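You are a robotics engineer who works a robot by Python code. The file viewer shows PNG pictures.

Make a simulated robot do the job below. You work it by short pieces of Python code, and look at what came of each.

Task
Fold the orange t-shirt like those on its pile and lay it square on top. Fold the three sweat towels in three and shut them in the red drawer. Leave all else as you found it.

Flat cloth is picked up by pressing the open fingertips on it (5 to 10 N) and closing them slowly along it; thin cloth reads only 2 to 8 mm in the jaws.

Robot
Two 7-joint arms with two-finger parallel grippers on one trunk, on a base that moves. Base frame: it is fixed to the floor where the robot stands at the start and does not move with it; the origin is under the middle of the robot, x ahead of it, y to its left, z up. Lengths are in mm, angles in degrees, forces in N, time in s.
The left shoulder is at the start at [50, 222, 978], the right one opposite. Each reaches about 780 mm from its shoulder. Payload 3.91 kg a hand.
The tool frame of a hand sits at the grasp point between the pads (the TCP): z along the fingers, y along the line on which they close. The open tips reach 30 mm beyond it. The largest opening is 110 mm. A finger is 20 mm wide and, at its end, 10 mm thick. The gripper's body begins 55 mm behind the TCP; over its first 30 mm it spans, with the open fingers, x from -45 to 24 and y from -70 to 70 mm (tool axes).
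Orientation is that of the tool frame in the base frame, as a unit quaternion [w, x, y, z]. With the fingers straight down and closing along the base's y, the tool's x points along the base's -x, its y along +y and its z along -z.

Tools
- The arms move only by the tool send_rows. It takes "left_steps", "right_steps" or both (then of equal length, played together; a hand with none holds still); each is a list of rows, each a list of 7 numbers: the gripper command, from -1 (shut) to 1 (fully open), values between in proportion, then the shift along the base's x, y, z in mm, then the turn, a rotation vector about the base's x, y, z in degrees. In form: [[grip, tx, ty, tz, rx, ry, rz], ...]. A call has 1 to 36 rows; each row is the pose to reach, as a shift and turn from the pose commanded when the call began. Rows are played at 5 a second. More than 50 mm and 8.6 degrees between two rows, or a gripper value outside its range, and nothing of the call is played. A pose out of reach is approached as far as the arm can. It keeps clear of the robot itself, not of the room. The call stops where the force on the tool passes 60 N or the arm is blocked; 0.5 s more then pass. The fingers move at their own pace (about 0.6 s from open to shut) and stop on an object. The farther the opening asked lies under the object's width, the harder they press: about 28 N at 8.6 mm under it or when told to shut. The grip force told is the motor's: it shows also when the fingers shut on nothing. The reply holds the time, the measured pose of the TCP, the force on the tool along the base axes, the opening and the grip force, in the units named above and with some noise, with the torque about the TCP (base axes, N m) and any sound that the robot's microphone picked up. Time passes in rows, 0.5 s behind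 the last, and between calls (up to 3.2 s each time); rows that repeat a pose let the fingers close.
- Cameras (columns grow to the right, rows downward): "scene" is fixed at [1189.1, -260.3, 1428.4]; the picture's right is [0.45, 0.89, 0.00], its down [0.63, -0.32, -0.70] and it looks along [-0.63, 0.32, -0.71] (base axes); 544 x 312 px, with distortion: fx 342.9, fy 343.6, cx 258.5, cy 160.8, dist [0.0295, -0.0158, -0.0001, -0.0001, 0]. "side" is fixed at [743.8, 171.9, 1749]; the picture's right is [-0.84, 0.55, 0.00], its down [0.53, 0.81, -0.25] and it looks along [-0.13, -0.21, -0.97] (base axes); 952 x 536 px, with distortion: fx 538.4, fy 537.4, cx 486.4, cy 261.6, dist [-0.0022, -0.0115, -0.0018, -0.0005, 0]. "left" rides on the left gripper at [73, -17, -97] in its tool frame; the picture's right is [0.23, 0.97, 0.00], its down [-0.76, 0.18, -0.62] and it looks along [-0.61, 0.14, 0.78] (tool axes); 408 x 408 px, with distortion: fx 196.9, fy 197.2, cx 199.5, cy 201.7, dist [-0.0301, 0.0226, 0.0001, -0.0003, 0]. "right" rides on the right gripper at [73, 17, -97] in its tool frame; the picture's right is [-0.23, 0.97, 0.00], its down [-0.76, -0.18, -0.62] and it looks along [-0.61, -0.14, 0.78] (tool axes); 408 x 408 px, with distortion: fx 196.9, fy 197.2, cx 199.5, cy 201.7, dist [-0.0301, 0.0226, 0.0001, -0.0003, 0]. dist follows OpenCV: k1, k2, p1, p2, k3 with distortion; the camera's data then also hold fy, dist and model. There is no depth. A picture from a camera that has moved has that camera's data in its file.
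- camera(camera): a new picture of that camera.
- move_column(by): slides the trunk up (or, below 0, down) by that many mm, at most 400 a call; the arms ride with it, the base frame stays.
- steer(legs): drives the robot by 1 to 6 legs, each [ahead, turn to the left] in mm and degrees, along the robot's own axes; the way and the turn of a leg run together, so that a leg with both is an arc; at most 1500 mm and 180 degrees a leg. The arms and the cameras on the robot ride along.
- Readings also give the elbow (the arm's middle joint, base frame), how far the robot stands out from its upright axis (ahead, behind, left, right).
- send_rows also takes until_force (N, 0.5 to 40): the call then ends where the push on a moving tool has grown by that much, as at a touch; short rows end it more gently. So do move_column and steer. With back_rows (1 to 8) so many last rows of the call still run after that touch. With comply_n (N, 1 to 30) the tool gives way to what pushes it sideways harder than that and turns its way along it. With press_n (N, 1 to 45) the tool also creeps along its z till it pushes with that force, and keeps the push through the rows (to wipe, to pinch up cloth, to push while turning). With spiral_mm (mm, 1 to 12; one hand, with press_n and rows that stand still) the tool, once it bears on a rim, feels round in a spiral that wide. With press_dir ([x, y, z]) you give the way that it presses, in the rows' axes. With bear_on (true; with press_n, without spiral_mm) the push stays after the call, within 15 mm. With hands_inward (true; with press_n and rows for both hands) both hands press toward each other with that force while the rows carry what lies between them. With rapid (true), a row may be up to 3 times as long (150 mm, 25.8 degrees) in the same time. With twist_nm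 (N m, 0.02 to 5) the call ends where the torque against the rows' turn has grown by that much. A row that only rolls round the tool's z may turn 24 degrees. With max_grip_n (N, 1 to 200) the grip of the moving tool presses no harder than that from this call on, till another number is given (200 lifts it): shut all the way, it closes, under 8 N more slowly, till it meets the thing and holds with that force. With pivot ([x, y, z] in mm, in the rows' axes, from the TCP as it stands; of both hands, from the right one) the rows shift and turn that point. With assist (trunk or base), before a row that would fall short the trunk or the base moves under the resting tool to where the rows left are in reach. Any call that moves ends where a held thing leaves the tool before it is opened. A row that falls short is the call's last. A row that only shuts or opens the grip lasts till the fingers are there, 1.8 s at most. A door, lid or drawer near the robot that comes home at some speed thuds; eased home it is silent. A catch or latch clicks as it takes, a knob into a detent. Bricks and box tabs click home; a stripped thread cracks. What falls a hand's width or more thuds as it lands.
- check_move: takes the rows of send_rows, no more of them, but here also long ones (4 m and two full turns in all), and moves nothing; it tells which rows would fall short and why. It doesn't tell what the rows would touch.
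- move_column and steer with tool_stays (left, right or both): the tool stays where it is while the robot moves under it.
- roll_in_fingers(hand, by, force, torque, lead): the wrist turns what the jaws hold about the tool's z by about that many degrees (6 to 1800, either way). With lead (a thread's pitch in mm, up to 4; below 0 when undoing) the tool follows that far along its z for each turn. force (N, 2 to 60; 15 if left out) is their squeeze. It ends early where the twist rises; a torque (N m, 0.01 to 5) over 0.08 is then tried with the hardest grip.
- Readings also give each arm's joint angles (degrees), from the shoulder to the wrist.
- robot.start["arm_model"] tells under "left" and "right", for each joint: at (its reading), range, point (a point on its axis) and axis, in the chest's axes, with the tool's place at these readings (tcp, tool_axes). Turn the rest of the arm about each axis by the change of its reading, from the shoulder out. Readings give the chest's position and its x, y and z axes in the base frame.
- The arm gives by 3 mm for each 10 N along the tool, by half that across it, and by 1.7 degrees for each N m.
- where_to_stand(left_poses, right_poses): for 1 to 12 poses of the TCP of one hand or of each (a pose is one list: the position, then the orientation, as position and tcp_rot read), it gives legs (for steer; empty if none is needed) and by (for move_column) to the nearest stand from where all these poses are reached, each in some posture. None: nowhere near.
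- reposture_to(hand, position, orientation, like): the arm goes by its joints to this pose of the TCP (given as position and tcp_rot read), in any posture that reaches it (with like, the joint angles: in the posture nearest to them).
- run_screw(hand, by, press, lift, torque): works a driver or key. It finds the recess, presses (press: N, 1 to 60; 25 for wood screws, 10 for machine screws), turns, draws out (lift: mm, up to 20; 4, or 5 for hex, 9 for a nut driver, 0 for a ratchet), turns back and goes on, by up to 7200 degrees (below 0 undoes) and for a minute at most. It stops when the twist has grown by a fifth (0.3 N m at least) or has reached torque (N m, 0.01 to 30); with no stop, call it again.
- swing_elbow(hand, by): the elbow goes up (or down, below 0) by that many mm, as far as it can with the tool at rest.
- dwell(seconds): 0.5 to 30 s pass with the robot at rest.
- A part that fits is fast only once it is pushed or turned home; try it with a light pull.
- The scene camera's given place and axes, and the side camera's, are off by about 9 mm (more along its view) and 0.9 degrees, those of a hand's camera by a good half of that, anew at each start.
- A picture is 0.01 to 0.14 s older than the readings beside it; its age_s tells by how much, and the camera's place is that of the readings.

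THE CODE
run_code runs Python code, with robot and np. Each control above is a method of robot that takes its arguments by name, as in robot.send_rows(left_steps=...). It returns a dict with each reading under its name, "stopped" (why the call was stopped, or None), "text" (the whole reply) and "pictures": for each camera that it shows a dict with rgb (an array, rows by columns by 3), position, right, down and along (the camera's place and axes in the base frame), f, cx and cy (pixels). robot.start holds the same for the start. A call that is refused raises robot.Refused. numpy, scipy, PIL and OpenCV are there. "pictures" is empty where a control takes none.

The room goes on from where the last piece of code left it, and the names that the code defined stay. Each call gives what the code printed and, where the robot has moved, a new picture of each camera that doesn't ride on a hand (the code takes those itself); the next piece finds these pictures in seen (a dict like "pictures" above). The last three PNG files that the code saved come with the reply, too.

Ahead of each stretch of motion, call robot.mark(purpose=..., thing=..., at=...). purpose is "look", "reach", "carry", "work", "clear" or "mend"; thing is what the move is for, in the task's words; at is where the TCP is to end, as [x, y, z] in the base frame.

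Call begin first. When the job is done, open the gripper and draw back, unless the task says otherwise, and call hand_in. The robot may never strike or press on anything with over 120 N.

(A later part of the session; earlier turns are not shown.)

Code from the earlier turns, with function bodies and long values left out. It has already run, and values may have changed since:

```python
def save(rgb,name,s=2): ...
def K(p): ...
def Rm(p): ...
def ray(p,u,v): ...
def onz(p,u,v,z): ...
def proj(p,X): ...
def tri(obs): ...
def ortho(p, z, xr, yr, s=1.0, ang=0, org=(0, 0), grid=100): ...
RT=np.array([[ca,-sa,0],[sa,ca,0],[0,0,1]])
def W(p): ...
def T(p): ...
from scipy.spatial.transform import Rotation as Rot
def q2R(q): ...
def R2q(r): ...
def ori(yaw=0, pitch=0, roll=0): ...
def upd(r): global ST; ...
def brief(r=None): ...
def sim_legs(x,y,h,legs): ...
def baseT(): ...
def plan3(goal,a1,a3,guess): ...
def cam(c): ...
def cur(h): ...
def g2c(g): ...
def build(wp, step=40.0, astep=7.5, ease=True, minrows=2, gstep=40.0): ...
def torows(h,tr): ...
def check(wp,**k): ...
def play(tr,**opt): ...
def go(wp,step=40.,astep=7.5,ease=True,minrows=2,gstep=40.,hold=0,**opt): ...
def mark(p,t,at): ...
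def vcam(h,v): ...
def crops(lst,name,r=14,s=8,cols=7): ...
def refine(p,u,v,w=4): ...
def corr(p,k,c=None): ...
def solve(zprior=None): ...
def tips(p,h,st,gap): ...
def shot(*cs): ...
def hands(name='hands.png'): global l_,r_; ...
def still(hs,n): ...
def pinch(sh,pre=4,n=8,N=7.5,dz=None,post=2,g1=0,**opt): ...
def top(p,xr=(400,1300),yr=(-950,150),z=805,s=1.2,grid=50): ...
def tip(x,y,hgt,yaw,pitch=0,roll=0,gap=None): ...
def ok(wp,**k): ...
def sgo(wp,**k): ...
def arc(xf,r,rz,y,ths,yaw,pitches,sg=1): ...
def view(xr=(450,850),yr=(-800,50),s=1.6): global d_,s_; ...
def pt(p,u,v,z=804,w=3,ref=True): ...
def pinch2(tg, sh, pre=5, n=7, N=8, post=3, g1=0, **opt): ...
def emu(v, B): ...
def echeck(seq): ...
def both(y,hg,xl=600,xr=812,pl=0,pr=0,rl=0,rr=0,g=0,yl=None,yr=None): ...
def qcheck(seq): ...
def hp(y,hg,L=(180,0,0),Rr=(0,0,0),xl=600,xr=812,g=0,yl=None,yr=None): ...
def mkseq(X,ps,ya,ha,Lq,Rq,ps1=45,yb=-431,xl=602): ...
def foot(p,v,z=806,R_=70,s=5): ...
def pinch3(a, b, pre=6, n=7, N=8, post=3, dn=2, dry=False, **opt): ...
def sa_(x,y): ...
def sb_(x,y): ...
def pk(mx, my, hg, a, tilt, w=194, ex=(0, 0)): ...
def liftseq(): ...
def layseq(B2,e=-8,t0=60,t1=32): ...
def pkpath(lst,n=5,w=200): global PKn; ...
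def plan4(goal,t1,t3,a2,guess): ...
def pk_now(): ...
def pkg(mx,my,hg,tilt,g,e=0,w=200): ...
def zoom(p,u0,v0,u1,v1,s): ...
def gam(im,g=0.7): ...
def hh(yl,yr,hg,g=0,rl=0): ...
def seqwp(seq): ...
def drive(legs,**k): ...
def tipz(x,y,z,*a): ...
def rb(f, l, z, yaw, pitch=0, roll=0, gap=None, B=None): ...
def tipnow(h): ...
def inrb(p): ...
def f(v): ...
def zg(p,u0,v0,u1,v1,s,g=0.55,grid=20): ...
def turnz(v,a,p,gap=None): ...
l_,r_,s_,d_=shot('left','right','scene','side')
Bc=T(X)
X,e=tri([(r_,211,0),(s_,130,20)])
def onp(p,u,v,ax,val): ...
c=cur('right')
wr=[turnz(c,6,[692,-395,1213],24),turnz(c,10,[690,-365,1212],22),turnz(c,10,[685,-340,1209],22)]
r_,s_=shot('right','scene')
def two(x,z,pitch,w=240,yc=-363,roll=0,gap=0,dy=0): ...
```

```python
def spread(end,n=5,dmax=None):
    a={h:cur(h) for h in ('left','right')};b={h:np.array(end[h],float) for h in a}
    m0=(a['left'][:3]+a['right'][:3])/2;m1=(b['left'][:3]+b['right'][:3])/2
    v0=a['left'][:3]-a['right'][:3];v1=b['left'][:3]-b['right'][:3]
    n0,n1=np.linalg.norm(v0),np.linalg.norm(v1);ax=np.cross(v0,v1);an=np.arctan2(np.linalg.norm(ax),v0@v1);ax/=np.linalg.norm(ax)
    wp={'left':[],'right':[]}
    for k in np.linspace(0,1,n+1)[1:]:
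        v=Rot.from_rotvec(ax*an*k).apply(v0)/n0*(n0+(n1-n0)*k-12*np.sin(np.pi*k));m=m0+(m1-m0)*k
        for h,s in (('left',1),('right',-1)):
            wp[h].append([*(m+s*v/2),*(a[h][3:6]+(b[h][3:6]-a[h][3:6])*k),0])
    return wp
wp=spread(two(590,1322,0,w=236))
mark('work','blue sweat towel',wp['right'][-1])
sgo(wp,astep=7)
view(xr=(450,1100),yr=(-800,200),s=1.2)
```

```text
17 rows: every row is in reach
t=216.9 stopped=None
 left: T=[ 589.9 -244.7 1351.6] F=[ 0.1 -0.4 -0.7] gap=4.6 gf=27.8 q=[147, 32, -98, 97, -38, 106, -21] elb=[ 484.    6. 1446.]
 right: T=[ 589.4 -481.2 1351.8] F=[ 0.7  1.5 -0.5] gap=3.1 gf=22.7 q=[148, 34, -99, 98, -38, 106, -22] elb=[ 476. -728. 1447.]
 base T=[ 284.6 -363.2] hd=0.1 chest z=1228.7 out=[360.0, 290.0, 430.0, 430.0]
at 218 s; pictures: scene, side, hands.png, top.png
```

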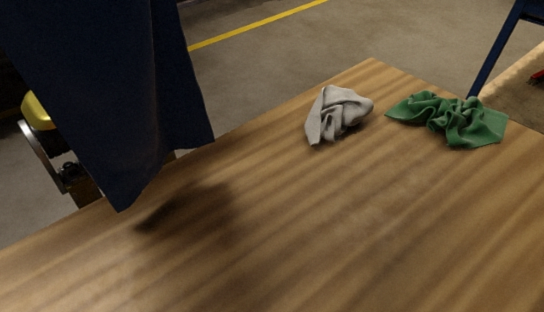

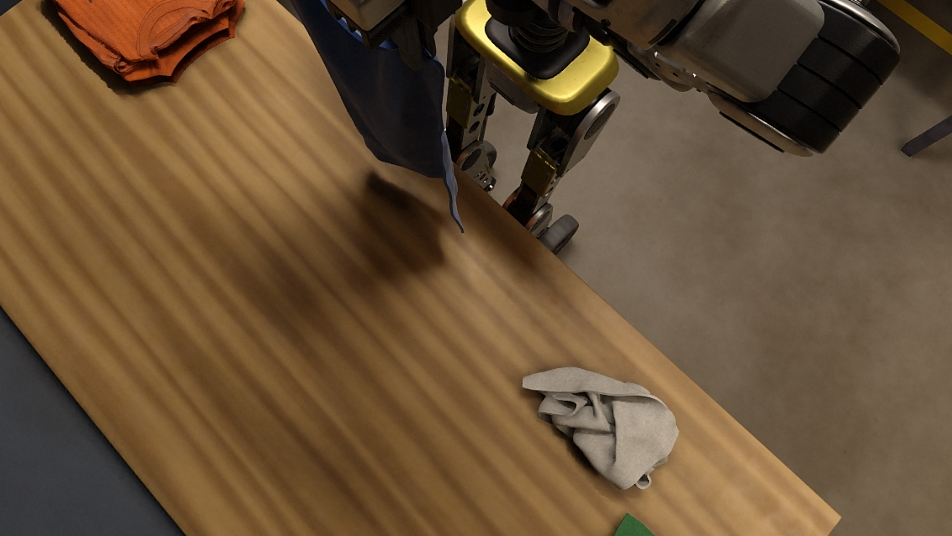

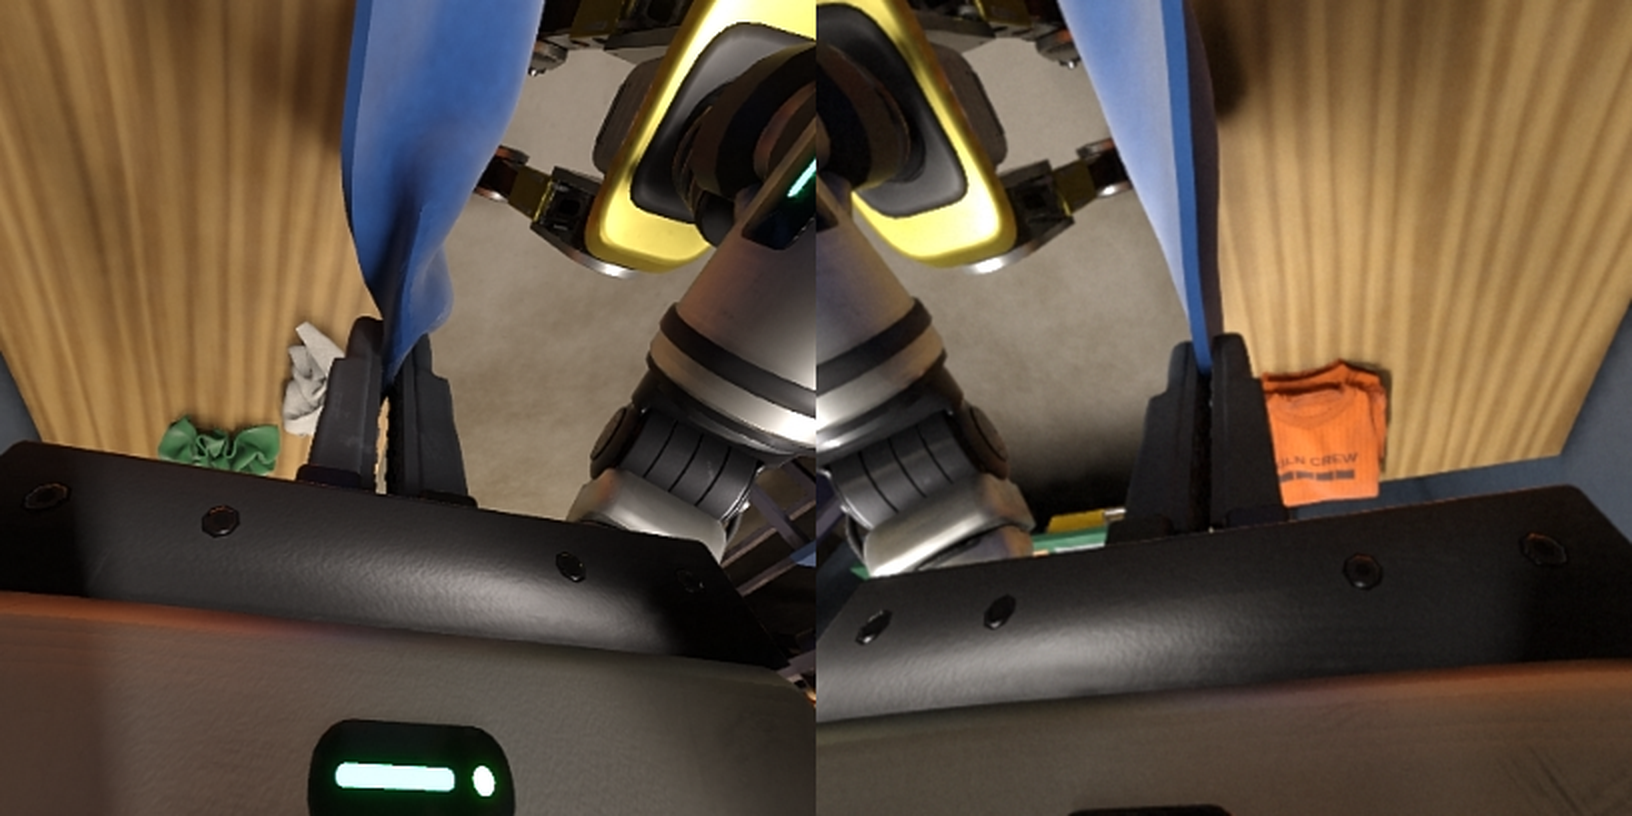

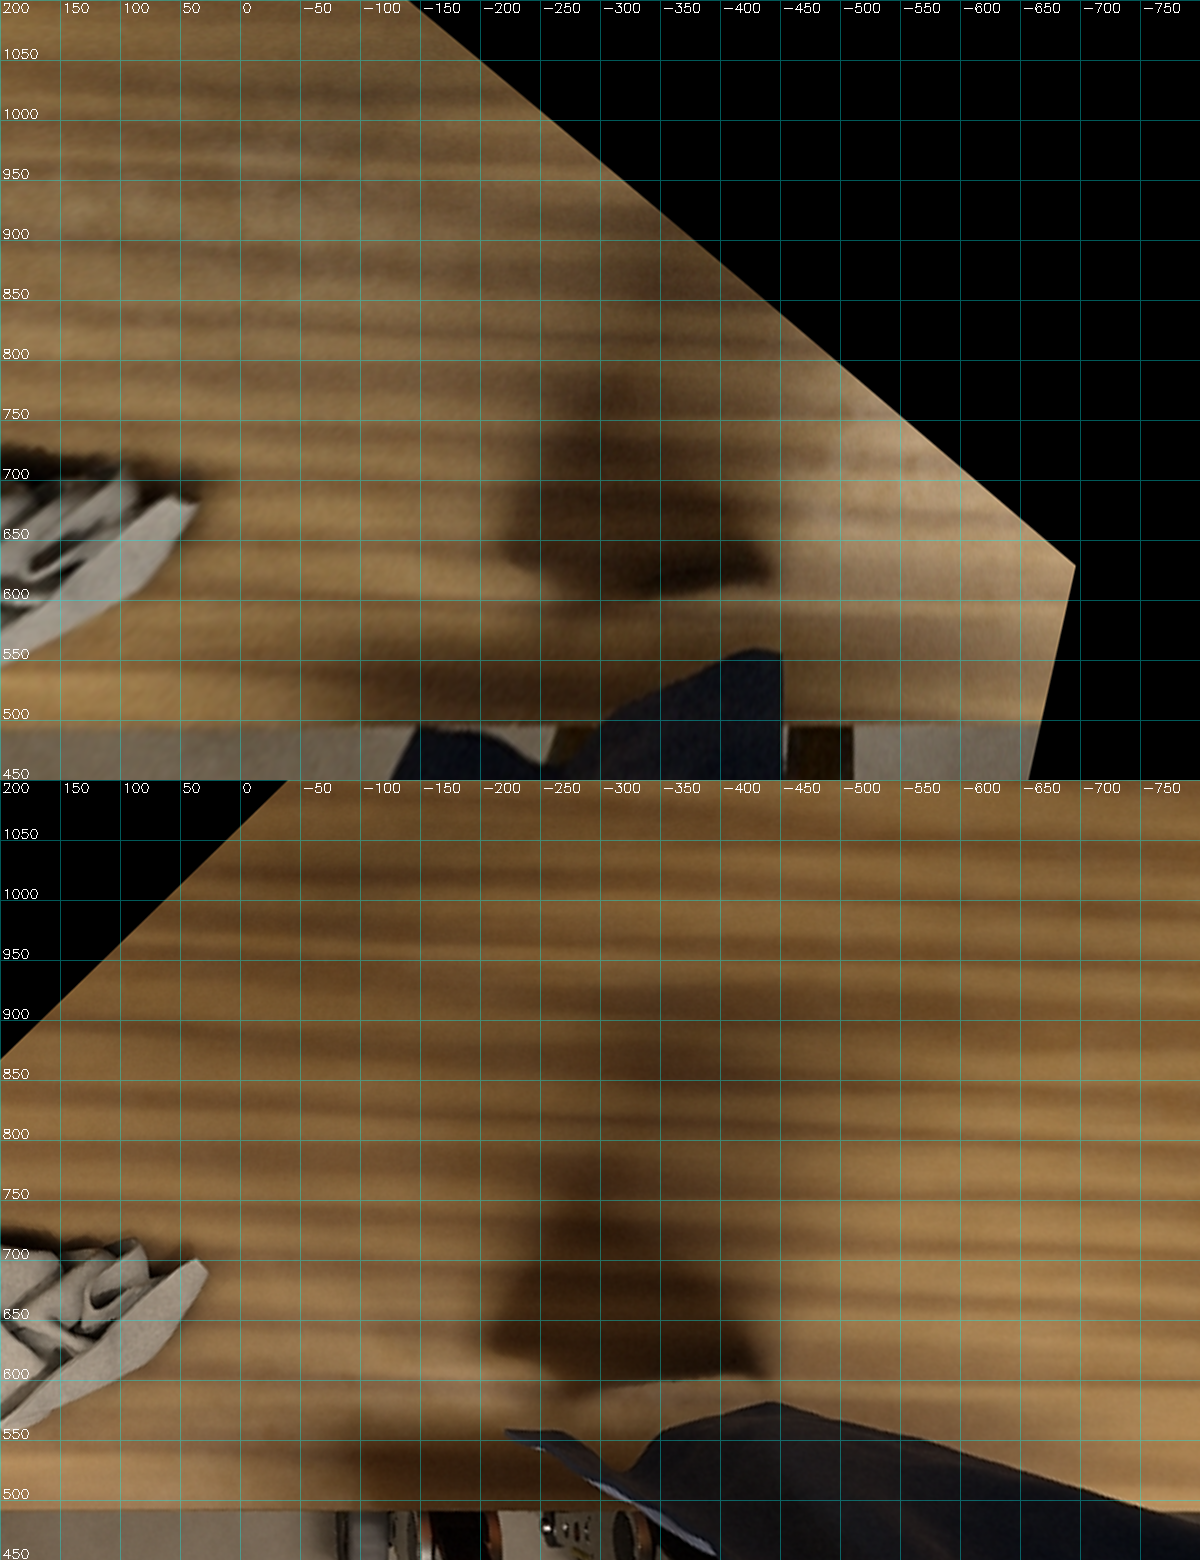

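```python
l_,r_,s_,d_=shot('left','right','scene','side')
save(zg(s_,0,0,260,240,4,0.45),'a.png',1)
save(zg(d_,260,0,500,260,4,0.5),'b.png',1)
save(np.hstack([zg(l_,140,0,300,220,4,0.7),zg(r_,100,0,260,220,4,0.7)]),'c.png',1)
```

```text
at 222 s; pictures: a.png, b.png, c.png
```

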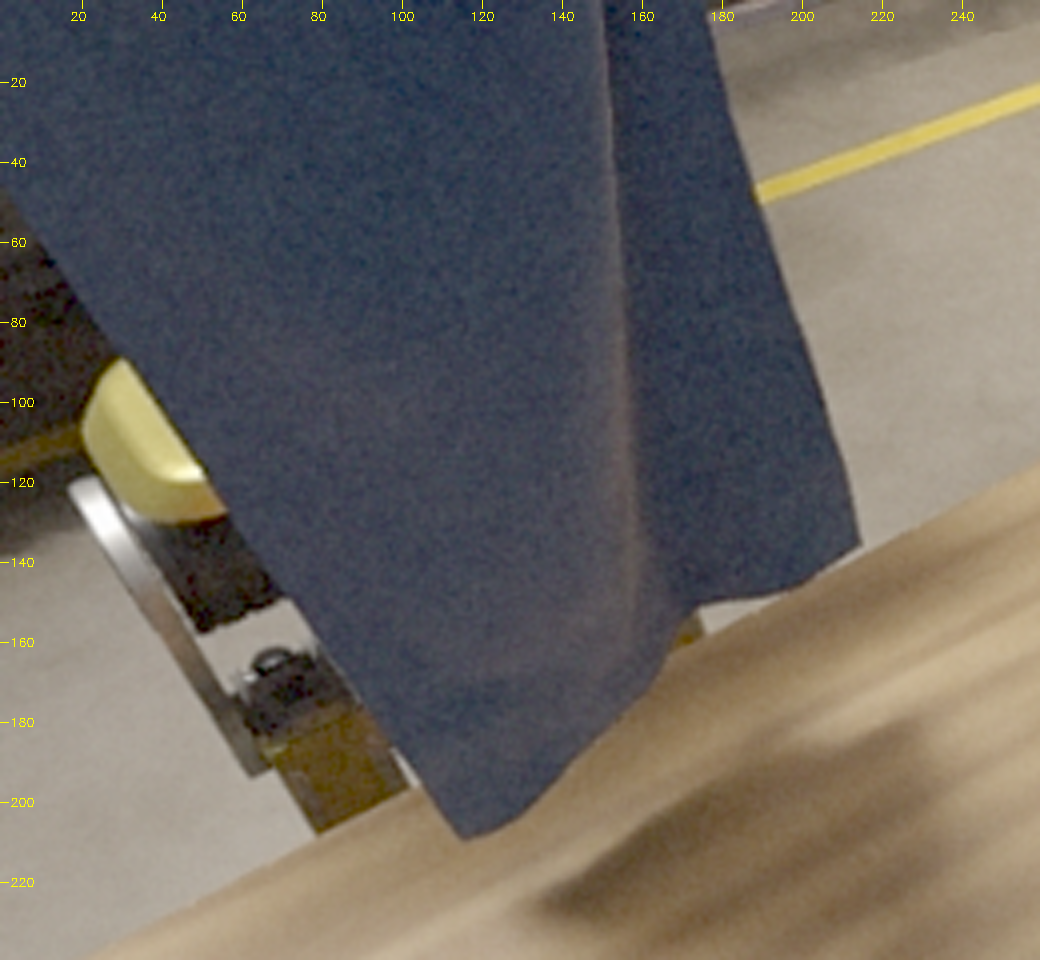

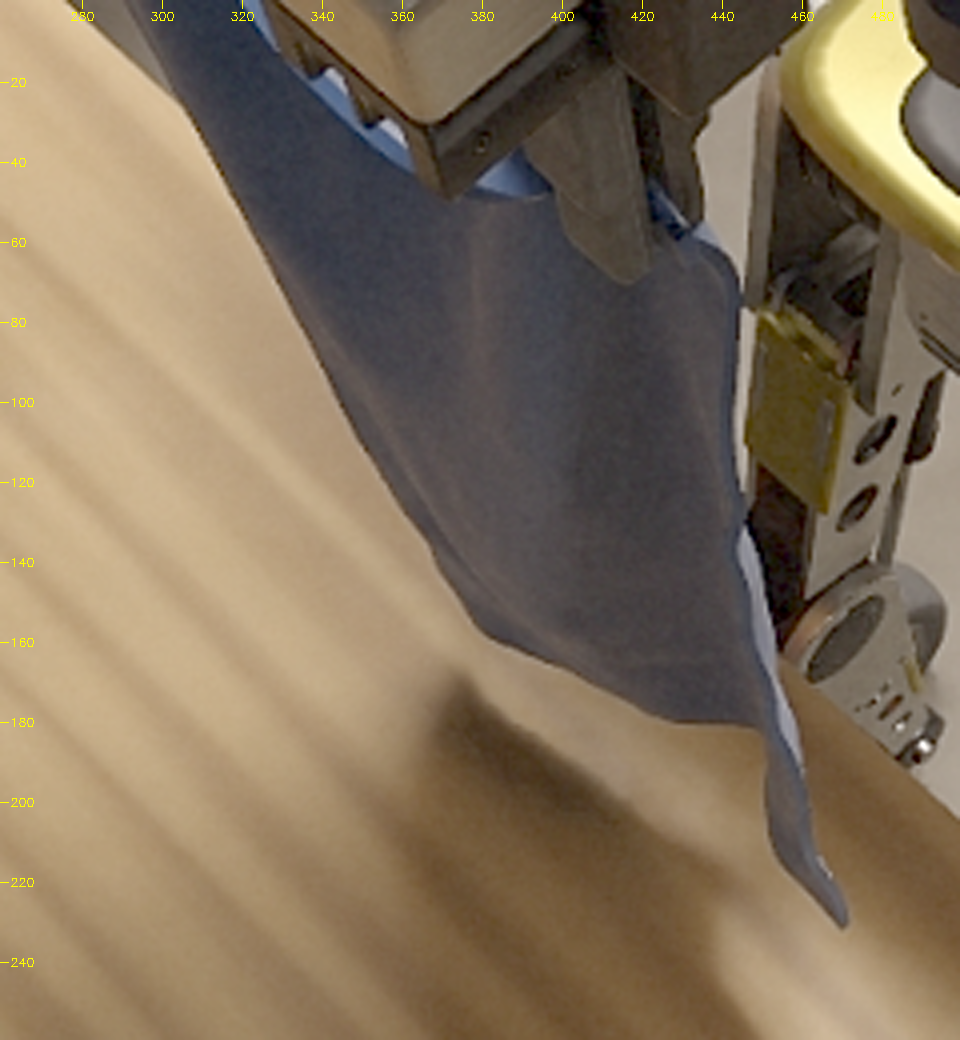

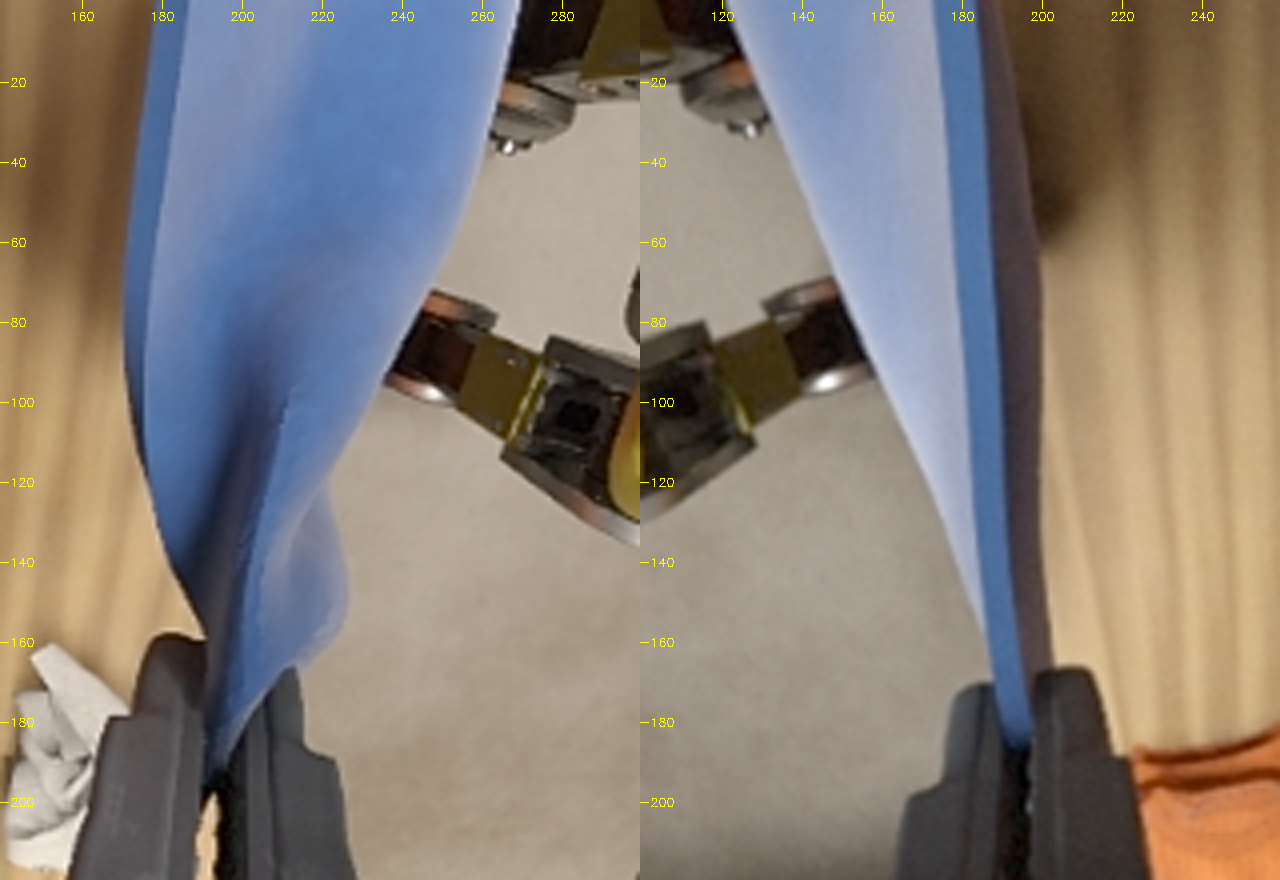

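```python
for n,o in [('D',[(s_,214,135),(d_,470,231)]),('C',[(s_,116,209),(d_,380,158)]),('m',[(s_,174,151),(d_,449,182)])]:
    X,e=tri(o);X=T(X);print(n,np.round(X),e)
print(tipnow('left'),tipnow('right'))
for p,uvs in ((l_,[(193,192),(180,135),(174,110),(173,70),(177,30),(182,0)]),(r_,[(194,185),(186,120),(182,60),(179,0)])):
    print([np.round(onp(p,*uv,2,1345)).tolist() for uv in uvs])
    print([np.round(onp(p,*uv,0,592)).tolist() for uv in uvs])
for uv in [(214,135),(207,100),(190,50),(177,0),(116,209),(60,128),(0,45)]: print(np.round(onp(s_,*uv,0,588)))
for uv in [(420,47),(395,47),(360,40),(340,25),(323,0),(440,66),(443,100),(447,130)]: print(uv,np.round(onp(d_,*uv,0,592)),np.round(onp(d_,*uv,2,1345)))
```

```text
D [ 586. -198.  906.] [1.8, 1.8]
C [ 579. -444.  827.] [10.9, 10.9]
m [ 546. -288.  884.] [2.0, 2.0]
[ 589.8 -244.8 1321.6] [ 589.5 -481.3 1321.8]
[[591.0, -243.0, 1345.0], [605.0, -278.0, 1345.0], [610.0, -290.0, 1345.0], [613.0, -306.0, 1345.0], [614.0, -320.0, 1345.0], [613.0, -329.0, 1345.0]]
[[592.0, -251.0, 1356.0], [592.0, -762.0, 2651.0], [592.0, -371.0, 1659.0], [592.0, -331.0, 1591.0], [592.0, -313.0, 1585.0], [592.0, -301.0, 1594.0]]
[[590.0, -470.0, 1345.0], [596.0, -434.0, 1345.0], [600.0, -412.0, 1345.0], [604.0, -396.0, 1345.0]]
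[[592.0, -464.0, 1354.0], [592.0, -442.0, 1316.0], [592.0, -414.0, 1240.0], [592.0, -353.0, 1046.0]]
[ 588. -201.  910.]
[ 588. -208. 1009.]
[ 588. -231. 1126.]
[ 588. -241. 1214.]
[ 588. -453.  849.]
[ 588. -475. 1076.]
[ 588. -492. 1218.]
(420, 47) [ 592. -236. 1346.] [ 592. -237. 1345.]
(395, 47) [ 592. -276. 1308.] [ 606. -252. 1345.]
(360, 40) [ 592. -340. 1257.] [ 622. -278. 1345.]
(340, 25) [ 592. -374. 1251.] [ 624. -301. 1345.]
(323, 0) [ 592. -391. 1273.] [ 618. -331. 1345.]
(440, 66) [ 592. -212. 1344.] [ 593. -211. 1345.]
(443, 100) [ 592. -215. 1288.] [ 613. -187. 1345.]
(447, 130) [ 592. -215. 1229.] [ 630. -165. 1345.]
at 222 s; pictures: none, as the robot has not moved
```

```python
ims=[shot('side') for _ in range(4)];d_=dict(ims[0]);d_['rgb']=np.mean([i['rgb'] for i in ims],0).astype(np.uint8)
ims=[shot('left') for _ in range(4)];l_=dict(ims[0]);l_['rgb']=np.mean([i['rgb'] for i in ims],0).astype(np.uint8)
save(zg(d_,380,10,460,110,10,0.5,10),'a.png',1)
save(zg(l_,160,110,240,250,8,0.6,10),'b.png',1)
```

```text
at 222 s; pictures: a.png, b.png
```

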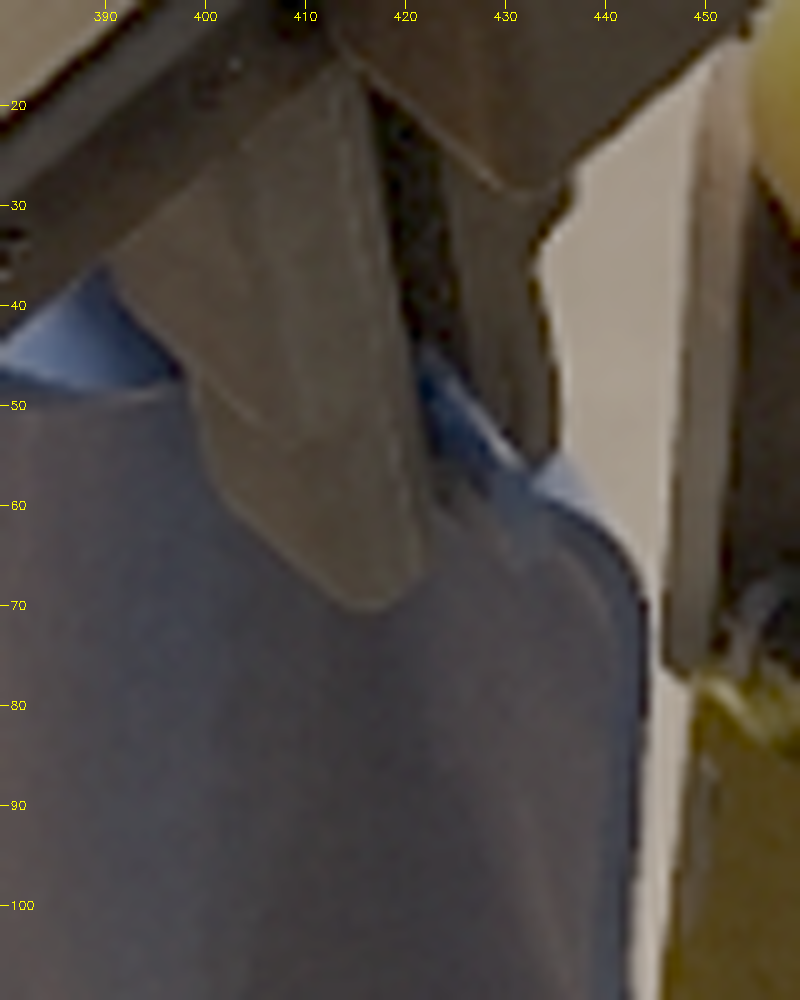

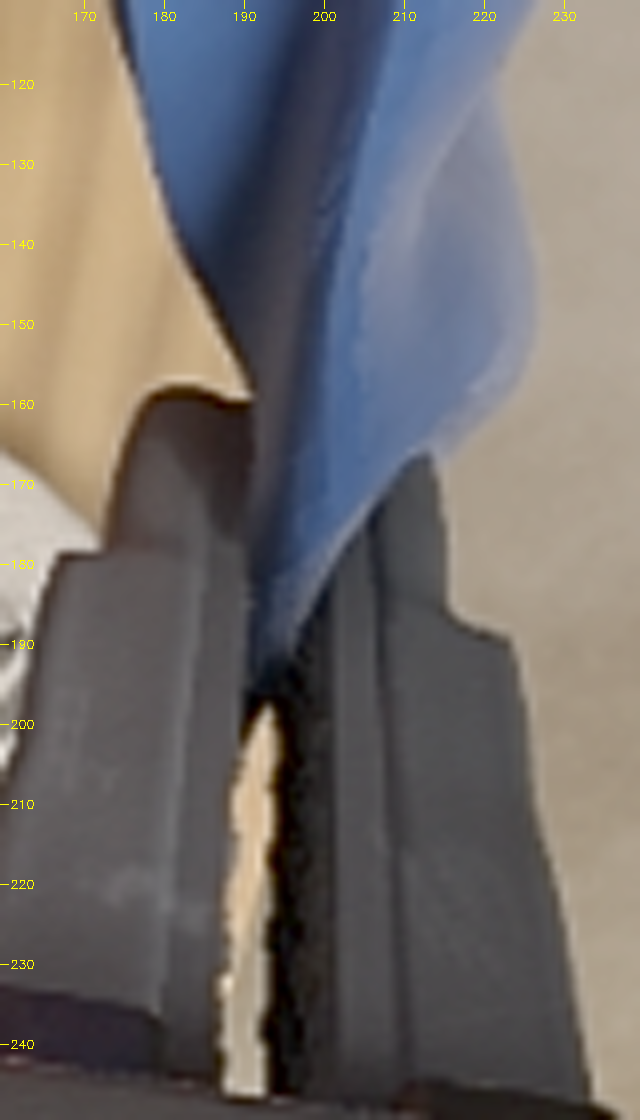

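```python
def two(x,z,pitch,w=246,yc=-363,dl=(0,0),roll=0,gap=0):
    return {'left':tipz(x+dl[0],yc+w/2,z+dl[1],90,pitch,-roll,gap),'right':tipz(x,yc-w/2,z,-90,pitch,roll,gap)}
seq=[two(555,1316,0,w=242,dl=(0,-28)),two(525,1304,0,dl=(0,-45)),two(548,1270,0,dl=(0,-45)),two(610,1232,3,dl=(-3,-44)),two(700,1175,8,dl=(-10,-40)),two(800,1078,14,dl=(-12,-38)),two(872,985,20,dl=(-10,-38))]
mark('work','blue sweat towel',seq[-1]['right'])
sgo(seqwp(seq),step=26)
view(xr=(450,1000),yr=(-700,0),s=1.5)
```

```text
23 rows: every row is in reach
t=227.1 stopped=None
 left: T=[ 851.8 -240.7  975.5] F=[-1.7 -0.1 -2.2] gap=4.6 gf=27.9 q=[102, 21, -124, 82, -93, 53, -26] elb=[ 617.  -45. 1279.]
 right: T=[ 862.7 -485.9 1012.8] F=[-1.7  1.3  0. ] gap=3.0 gf=22.3 q=[105, 23, -122, 80, -88, 56, -32] elb=[ 610. -680. 1293.]
 base T=[ 284.6 -363.2] hd=0.1 chest z=1229.4 out=[610.0, 290.0, 390.0, 400.0]
at 228 s; pictures: scene, side, hands.png, top.png
```

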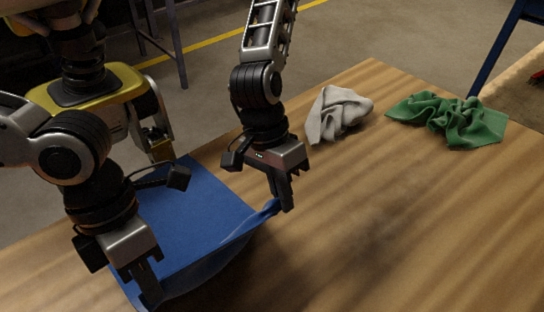

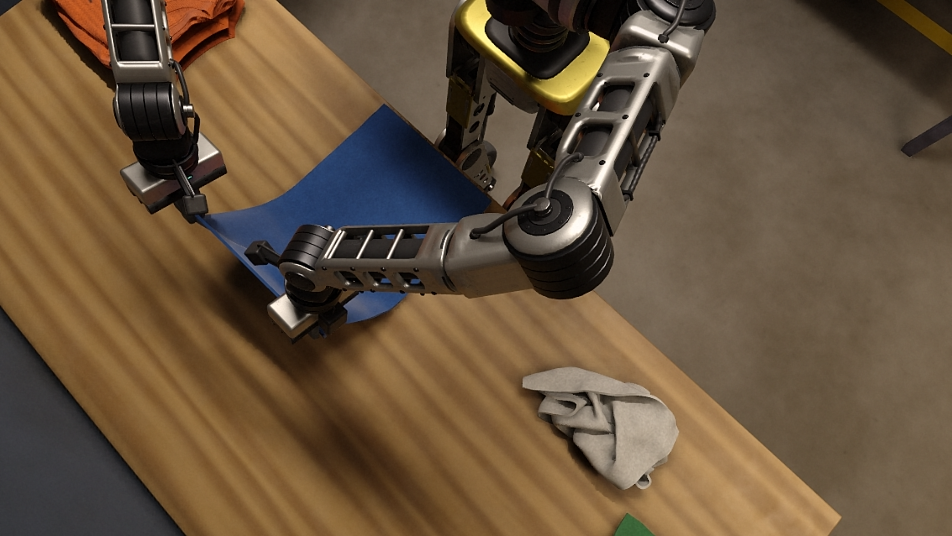

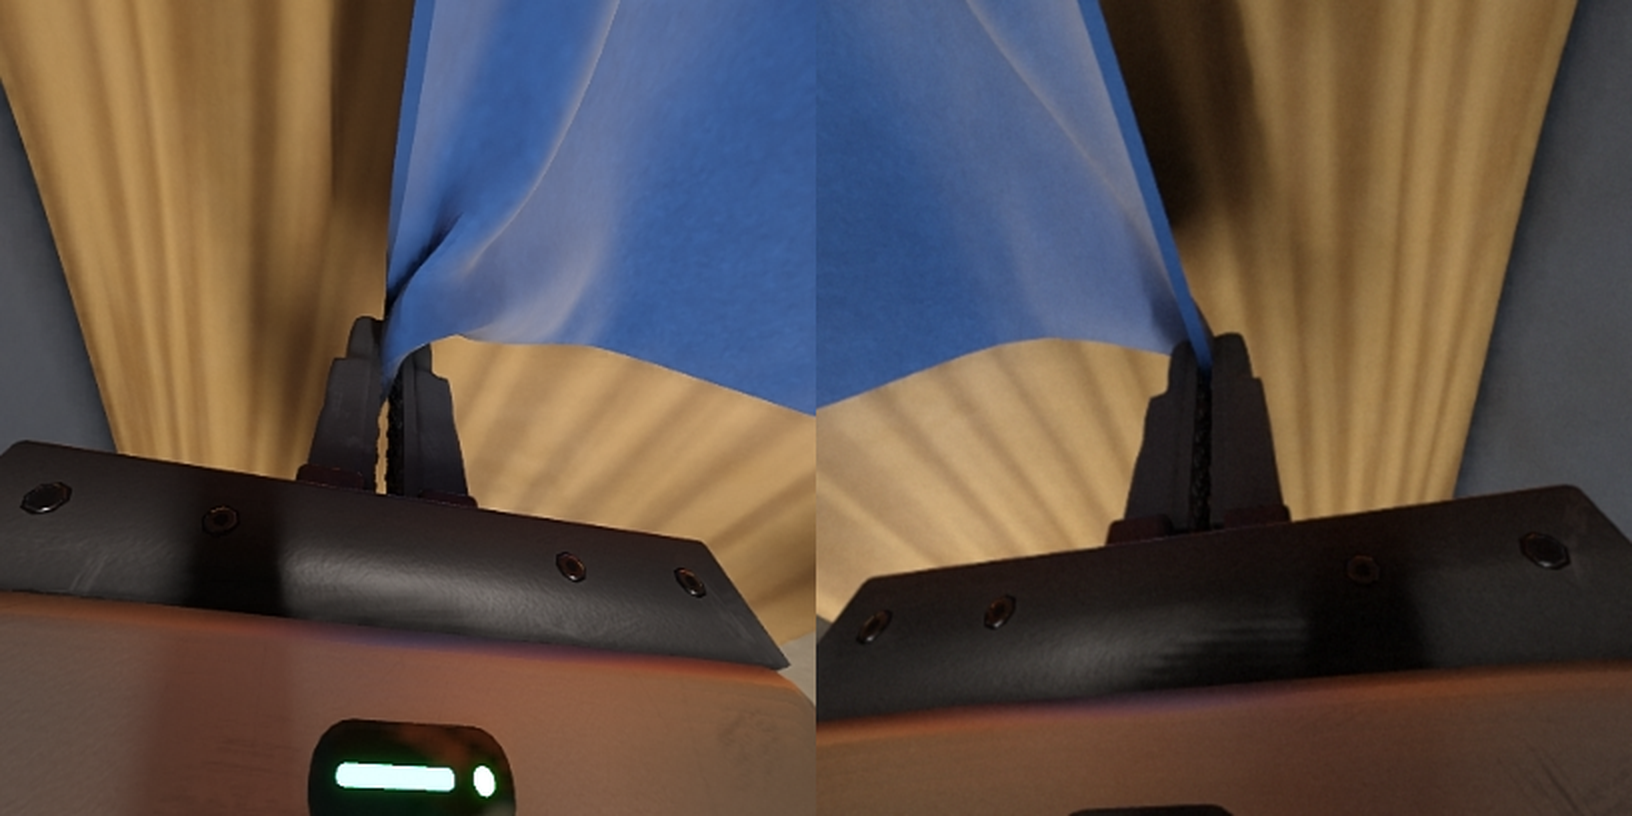

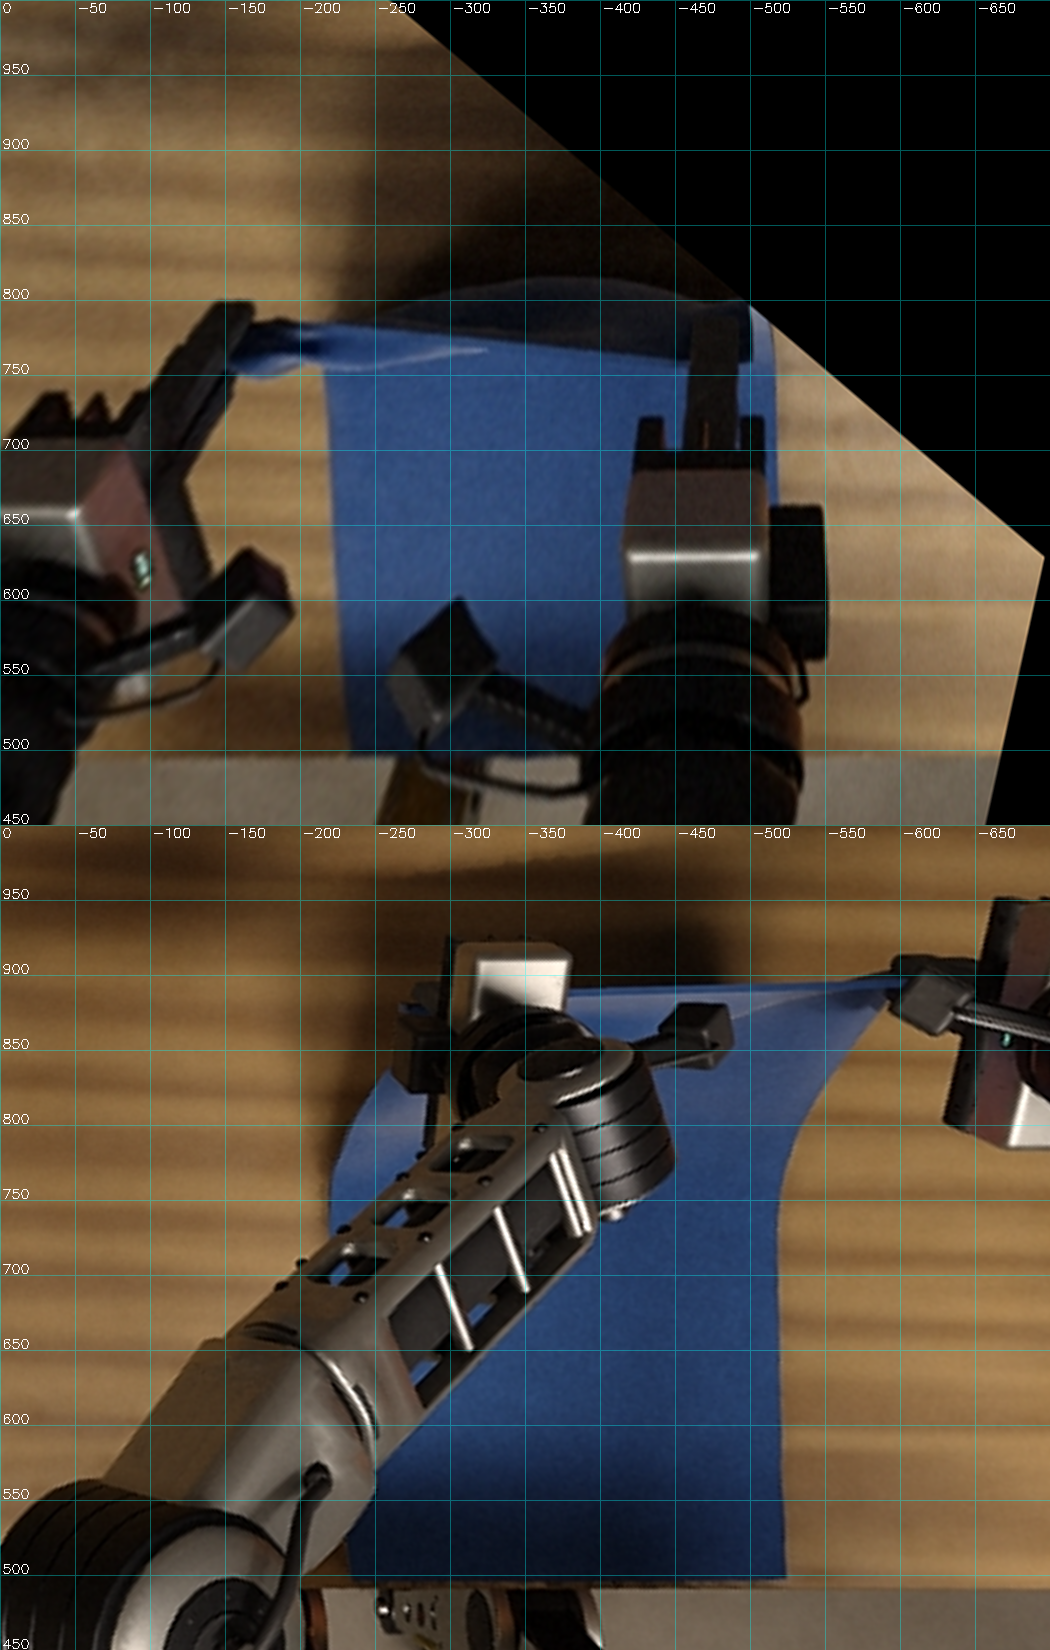

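```python
def avg(c,n=4):
    ims=[shot(c) for _ in range(n)];p=dict(ims[0]);p['rgb']=np.mean([i['rgb'] for i in ims],0).astype(np.uint8);return p
d_=avg('side');s_=avg('scene');r_=avg('right');l_=avg('left')
save(zg(d_,170,90,410,350,4,0.6),'a.png',1)
save(zg(s_,220,160,320,250,9,0.5,10),'b.png',1)
# right edge of the towel in the side picture
im=d_['rgb'].astype(int);m=(im[...,2]>im[...,0]+15)
pts=[(u,np.argmax(m[60:260,u])+60-0.5) for u in range(212,386,12)]
P=[]
for u,v in pts:
    p=onp(d_,u,v,2,803)
    if p[0]>740:
        y=-518
        for _ in range(5):
            p=onp(d_,u,v,1,y);y=-518+18*np.clip((p[2]-803)/200,0,1)
    P.append(p)
P=np.array([T(W(tipnow('right')))+[-8.5,-12,24]]+P+[onp(d_,384.5,103.5,2,803)]);print(np.round(P));print(np.linalg.norm(np.diff(P,axis=0),axis=1).sum())
```

```text
[[ 864. -498. 1009.]
 [ 860. -507.  925.]
 [ 846. -509.  904.]
 [ 832. -511.  881.]
 [ 817. -513.  858.]
 [ 800. -515.  836.]
 [ 778. -516.  822.]
 [ 755. -518.  808.]
 [ 728. -518.  803.]
 [ 697. -519.  803.]
 [ 667. -519.  803.]
 [ 636. -520.  803.]
 [ 605. -521.  803.]
 [ 575. -520.  803.]
 [ 541. -522.  803.]
 [ 509. -523.  803.]
 [ 497. -523.  803.]]
503.8005495458997
at 228 s; pictures: a.png, b.png
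```

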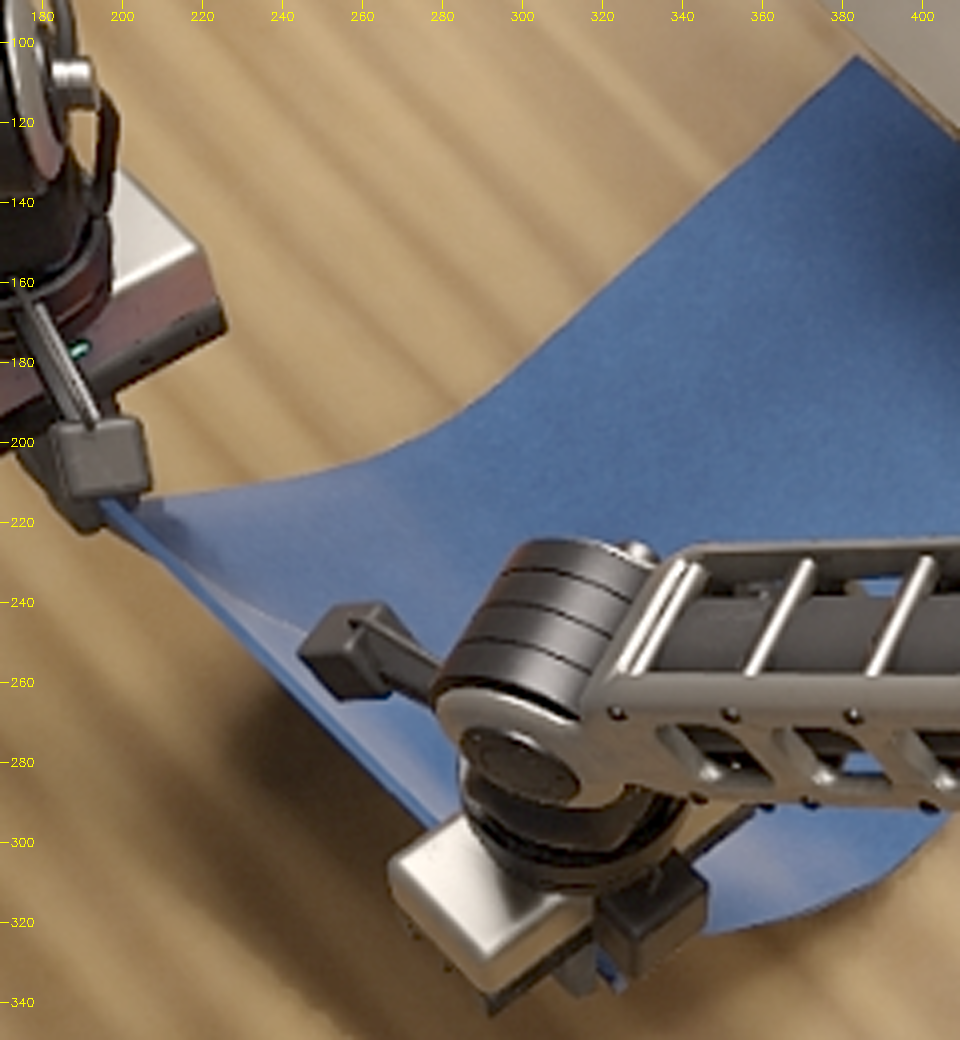

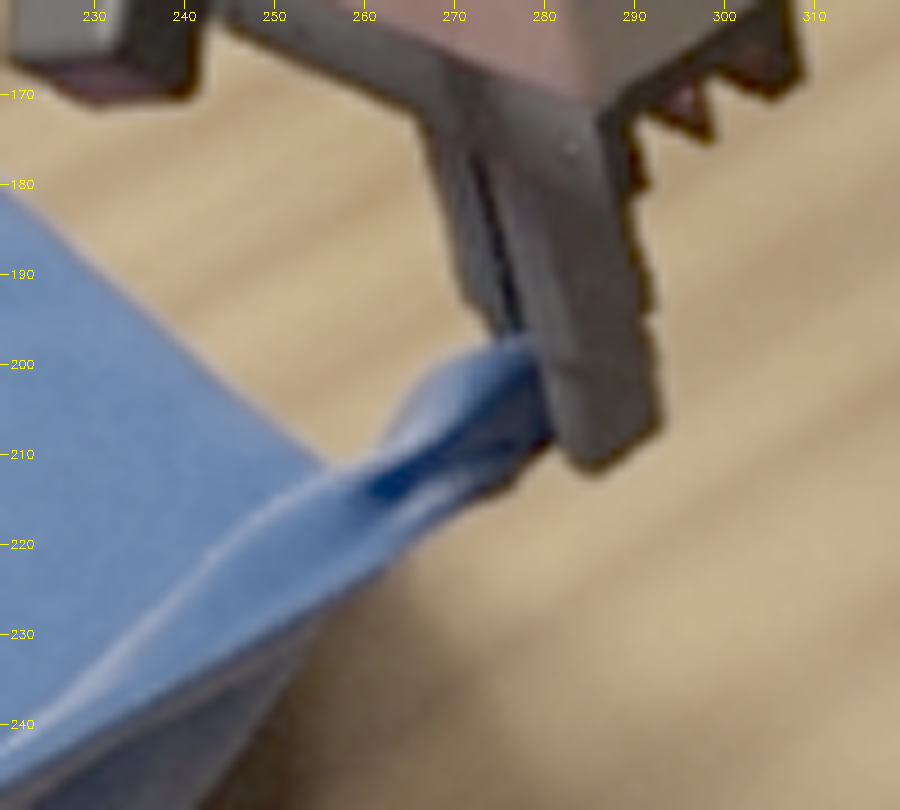

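```python
seq=[two(905,975,24,yc=-372,dl=(-14,-34)),two(936,960,28,yc=-377,dl=(-20,-30))]
sgo(seqwp(seq),step=20)
view(xr=(450,1000),yr=(-700,0),s=1.5)
```

```text
5 rows: every row is in reach
t=229.1 stopped=None
 left: T=[ 902.  -253.9  956.2] F=[-0.8 -0.  -1.8] gap=4.6 gf=28.2 q=[97, 15, -125, 71, -100, 46, -24] elb=[ 628.  -74. 1253.]
 right: T=[ 921.4 -499.4  986.9] F=[-2.5 -0.2  1.7] gap=3.0 gf=21.8 q=[99, 19, -122, 68, -94, 48, -35] elb=[ 621. -663. 1263.]
 base T=[ 284.6 -363.2] hd=0.1 chest z=1229.4 out=[660.0, 290.0, 360.0, 380.0]
at 229 s; pictures: scene, side, hands.png, top.png
```

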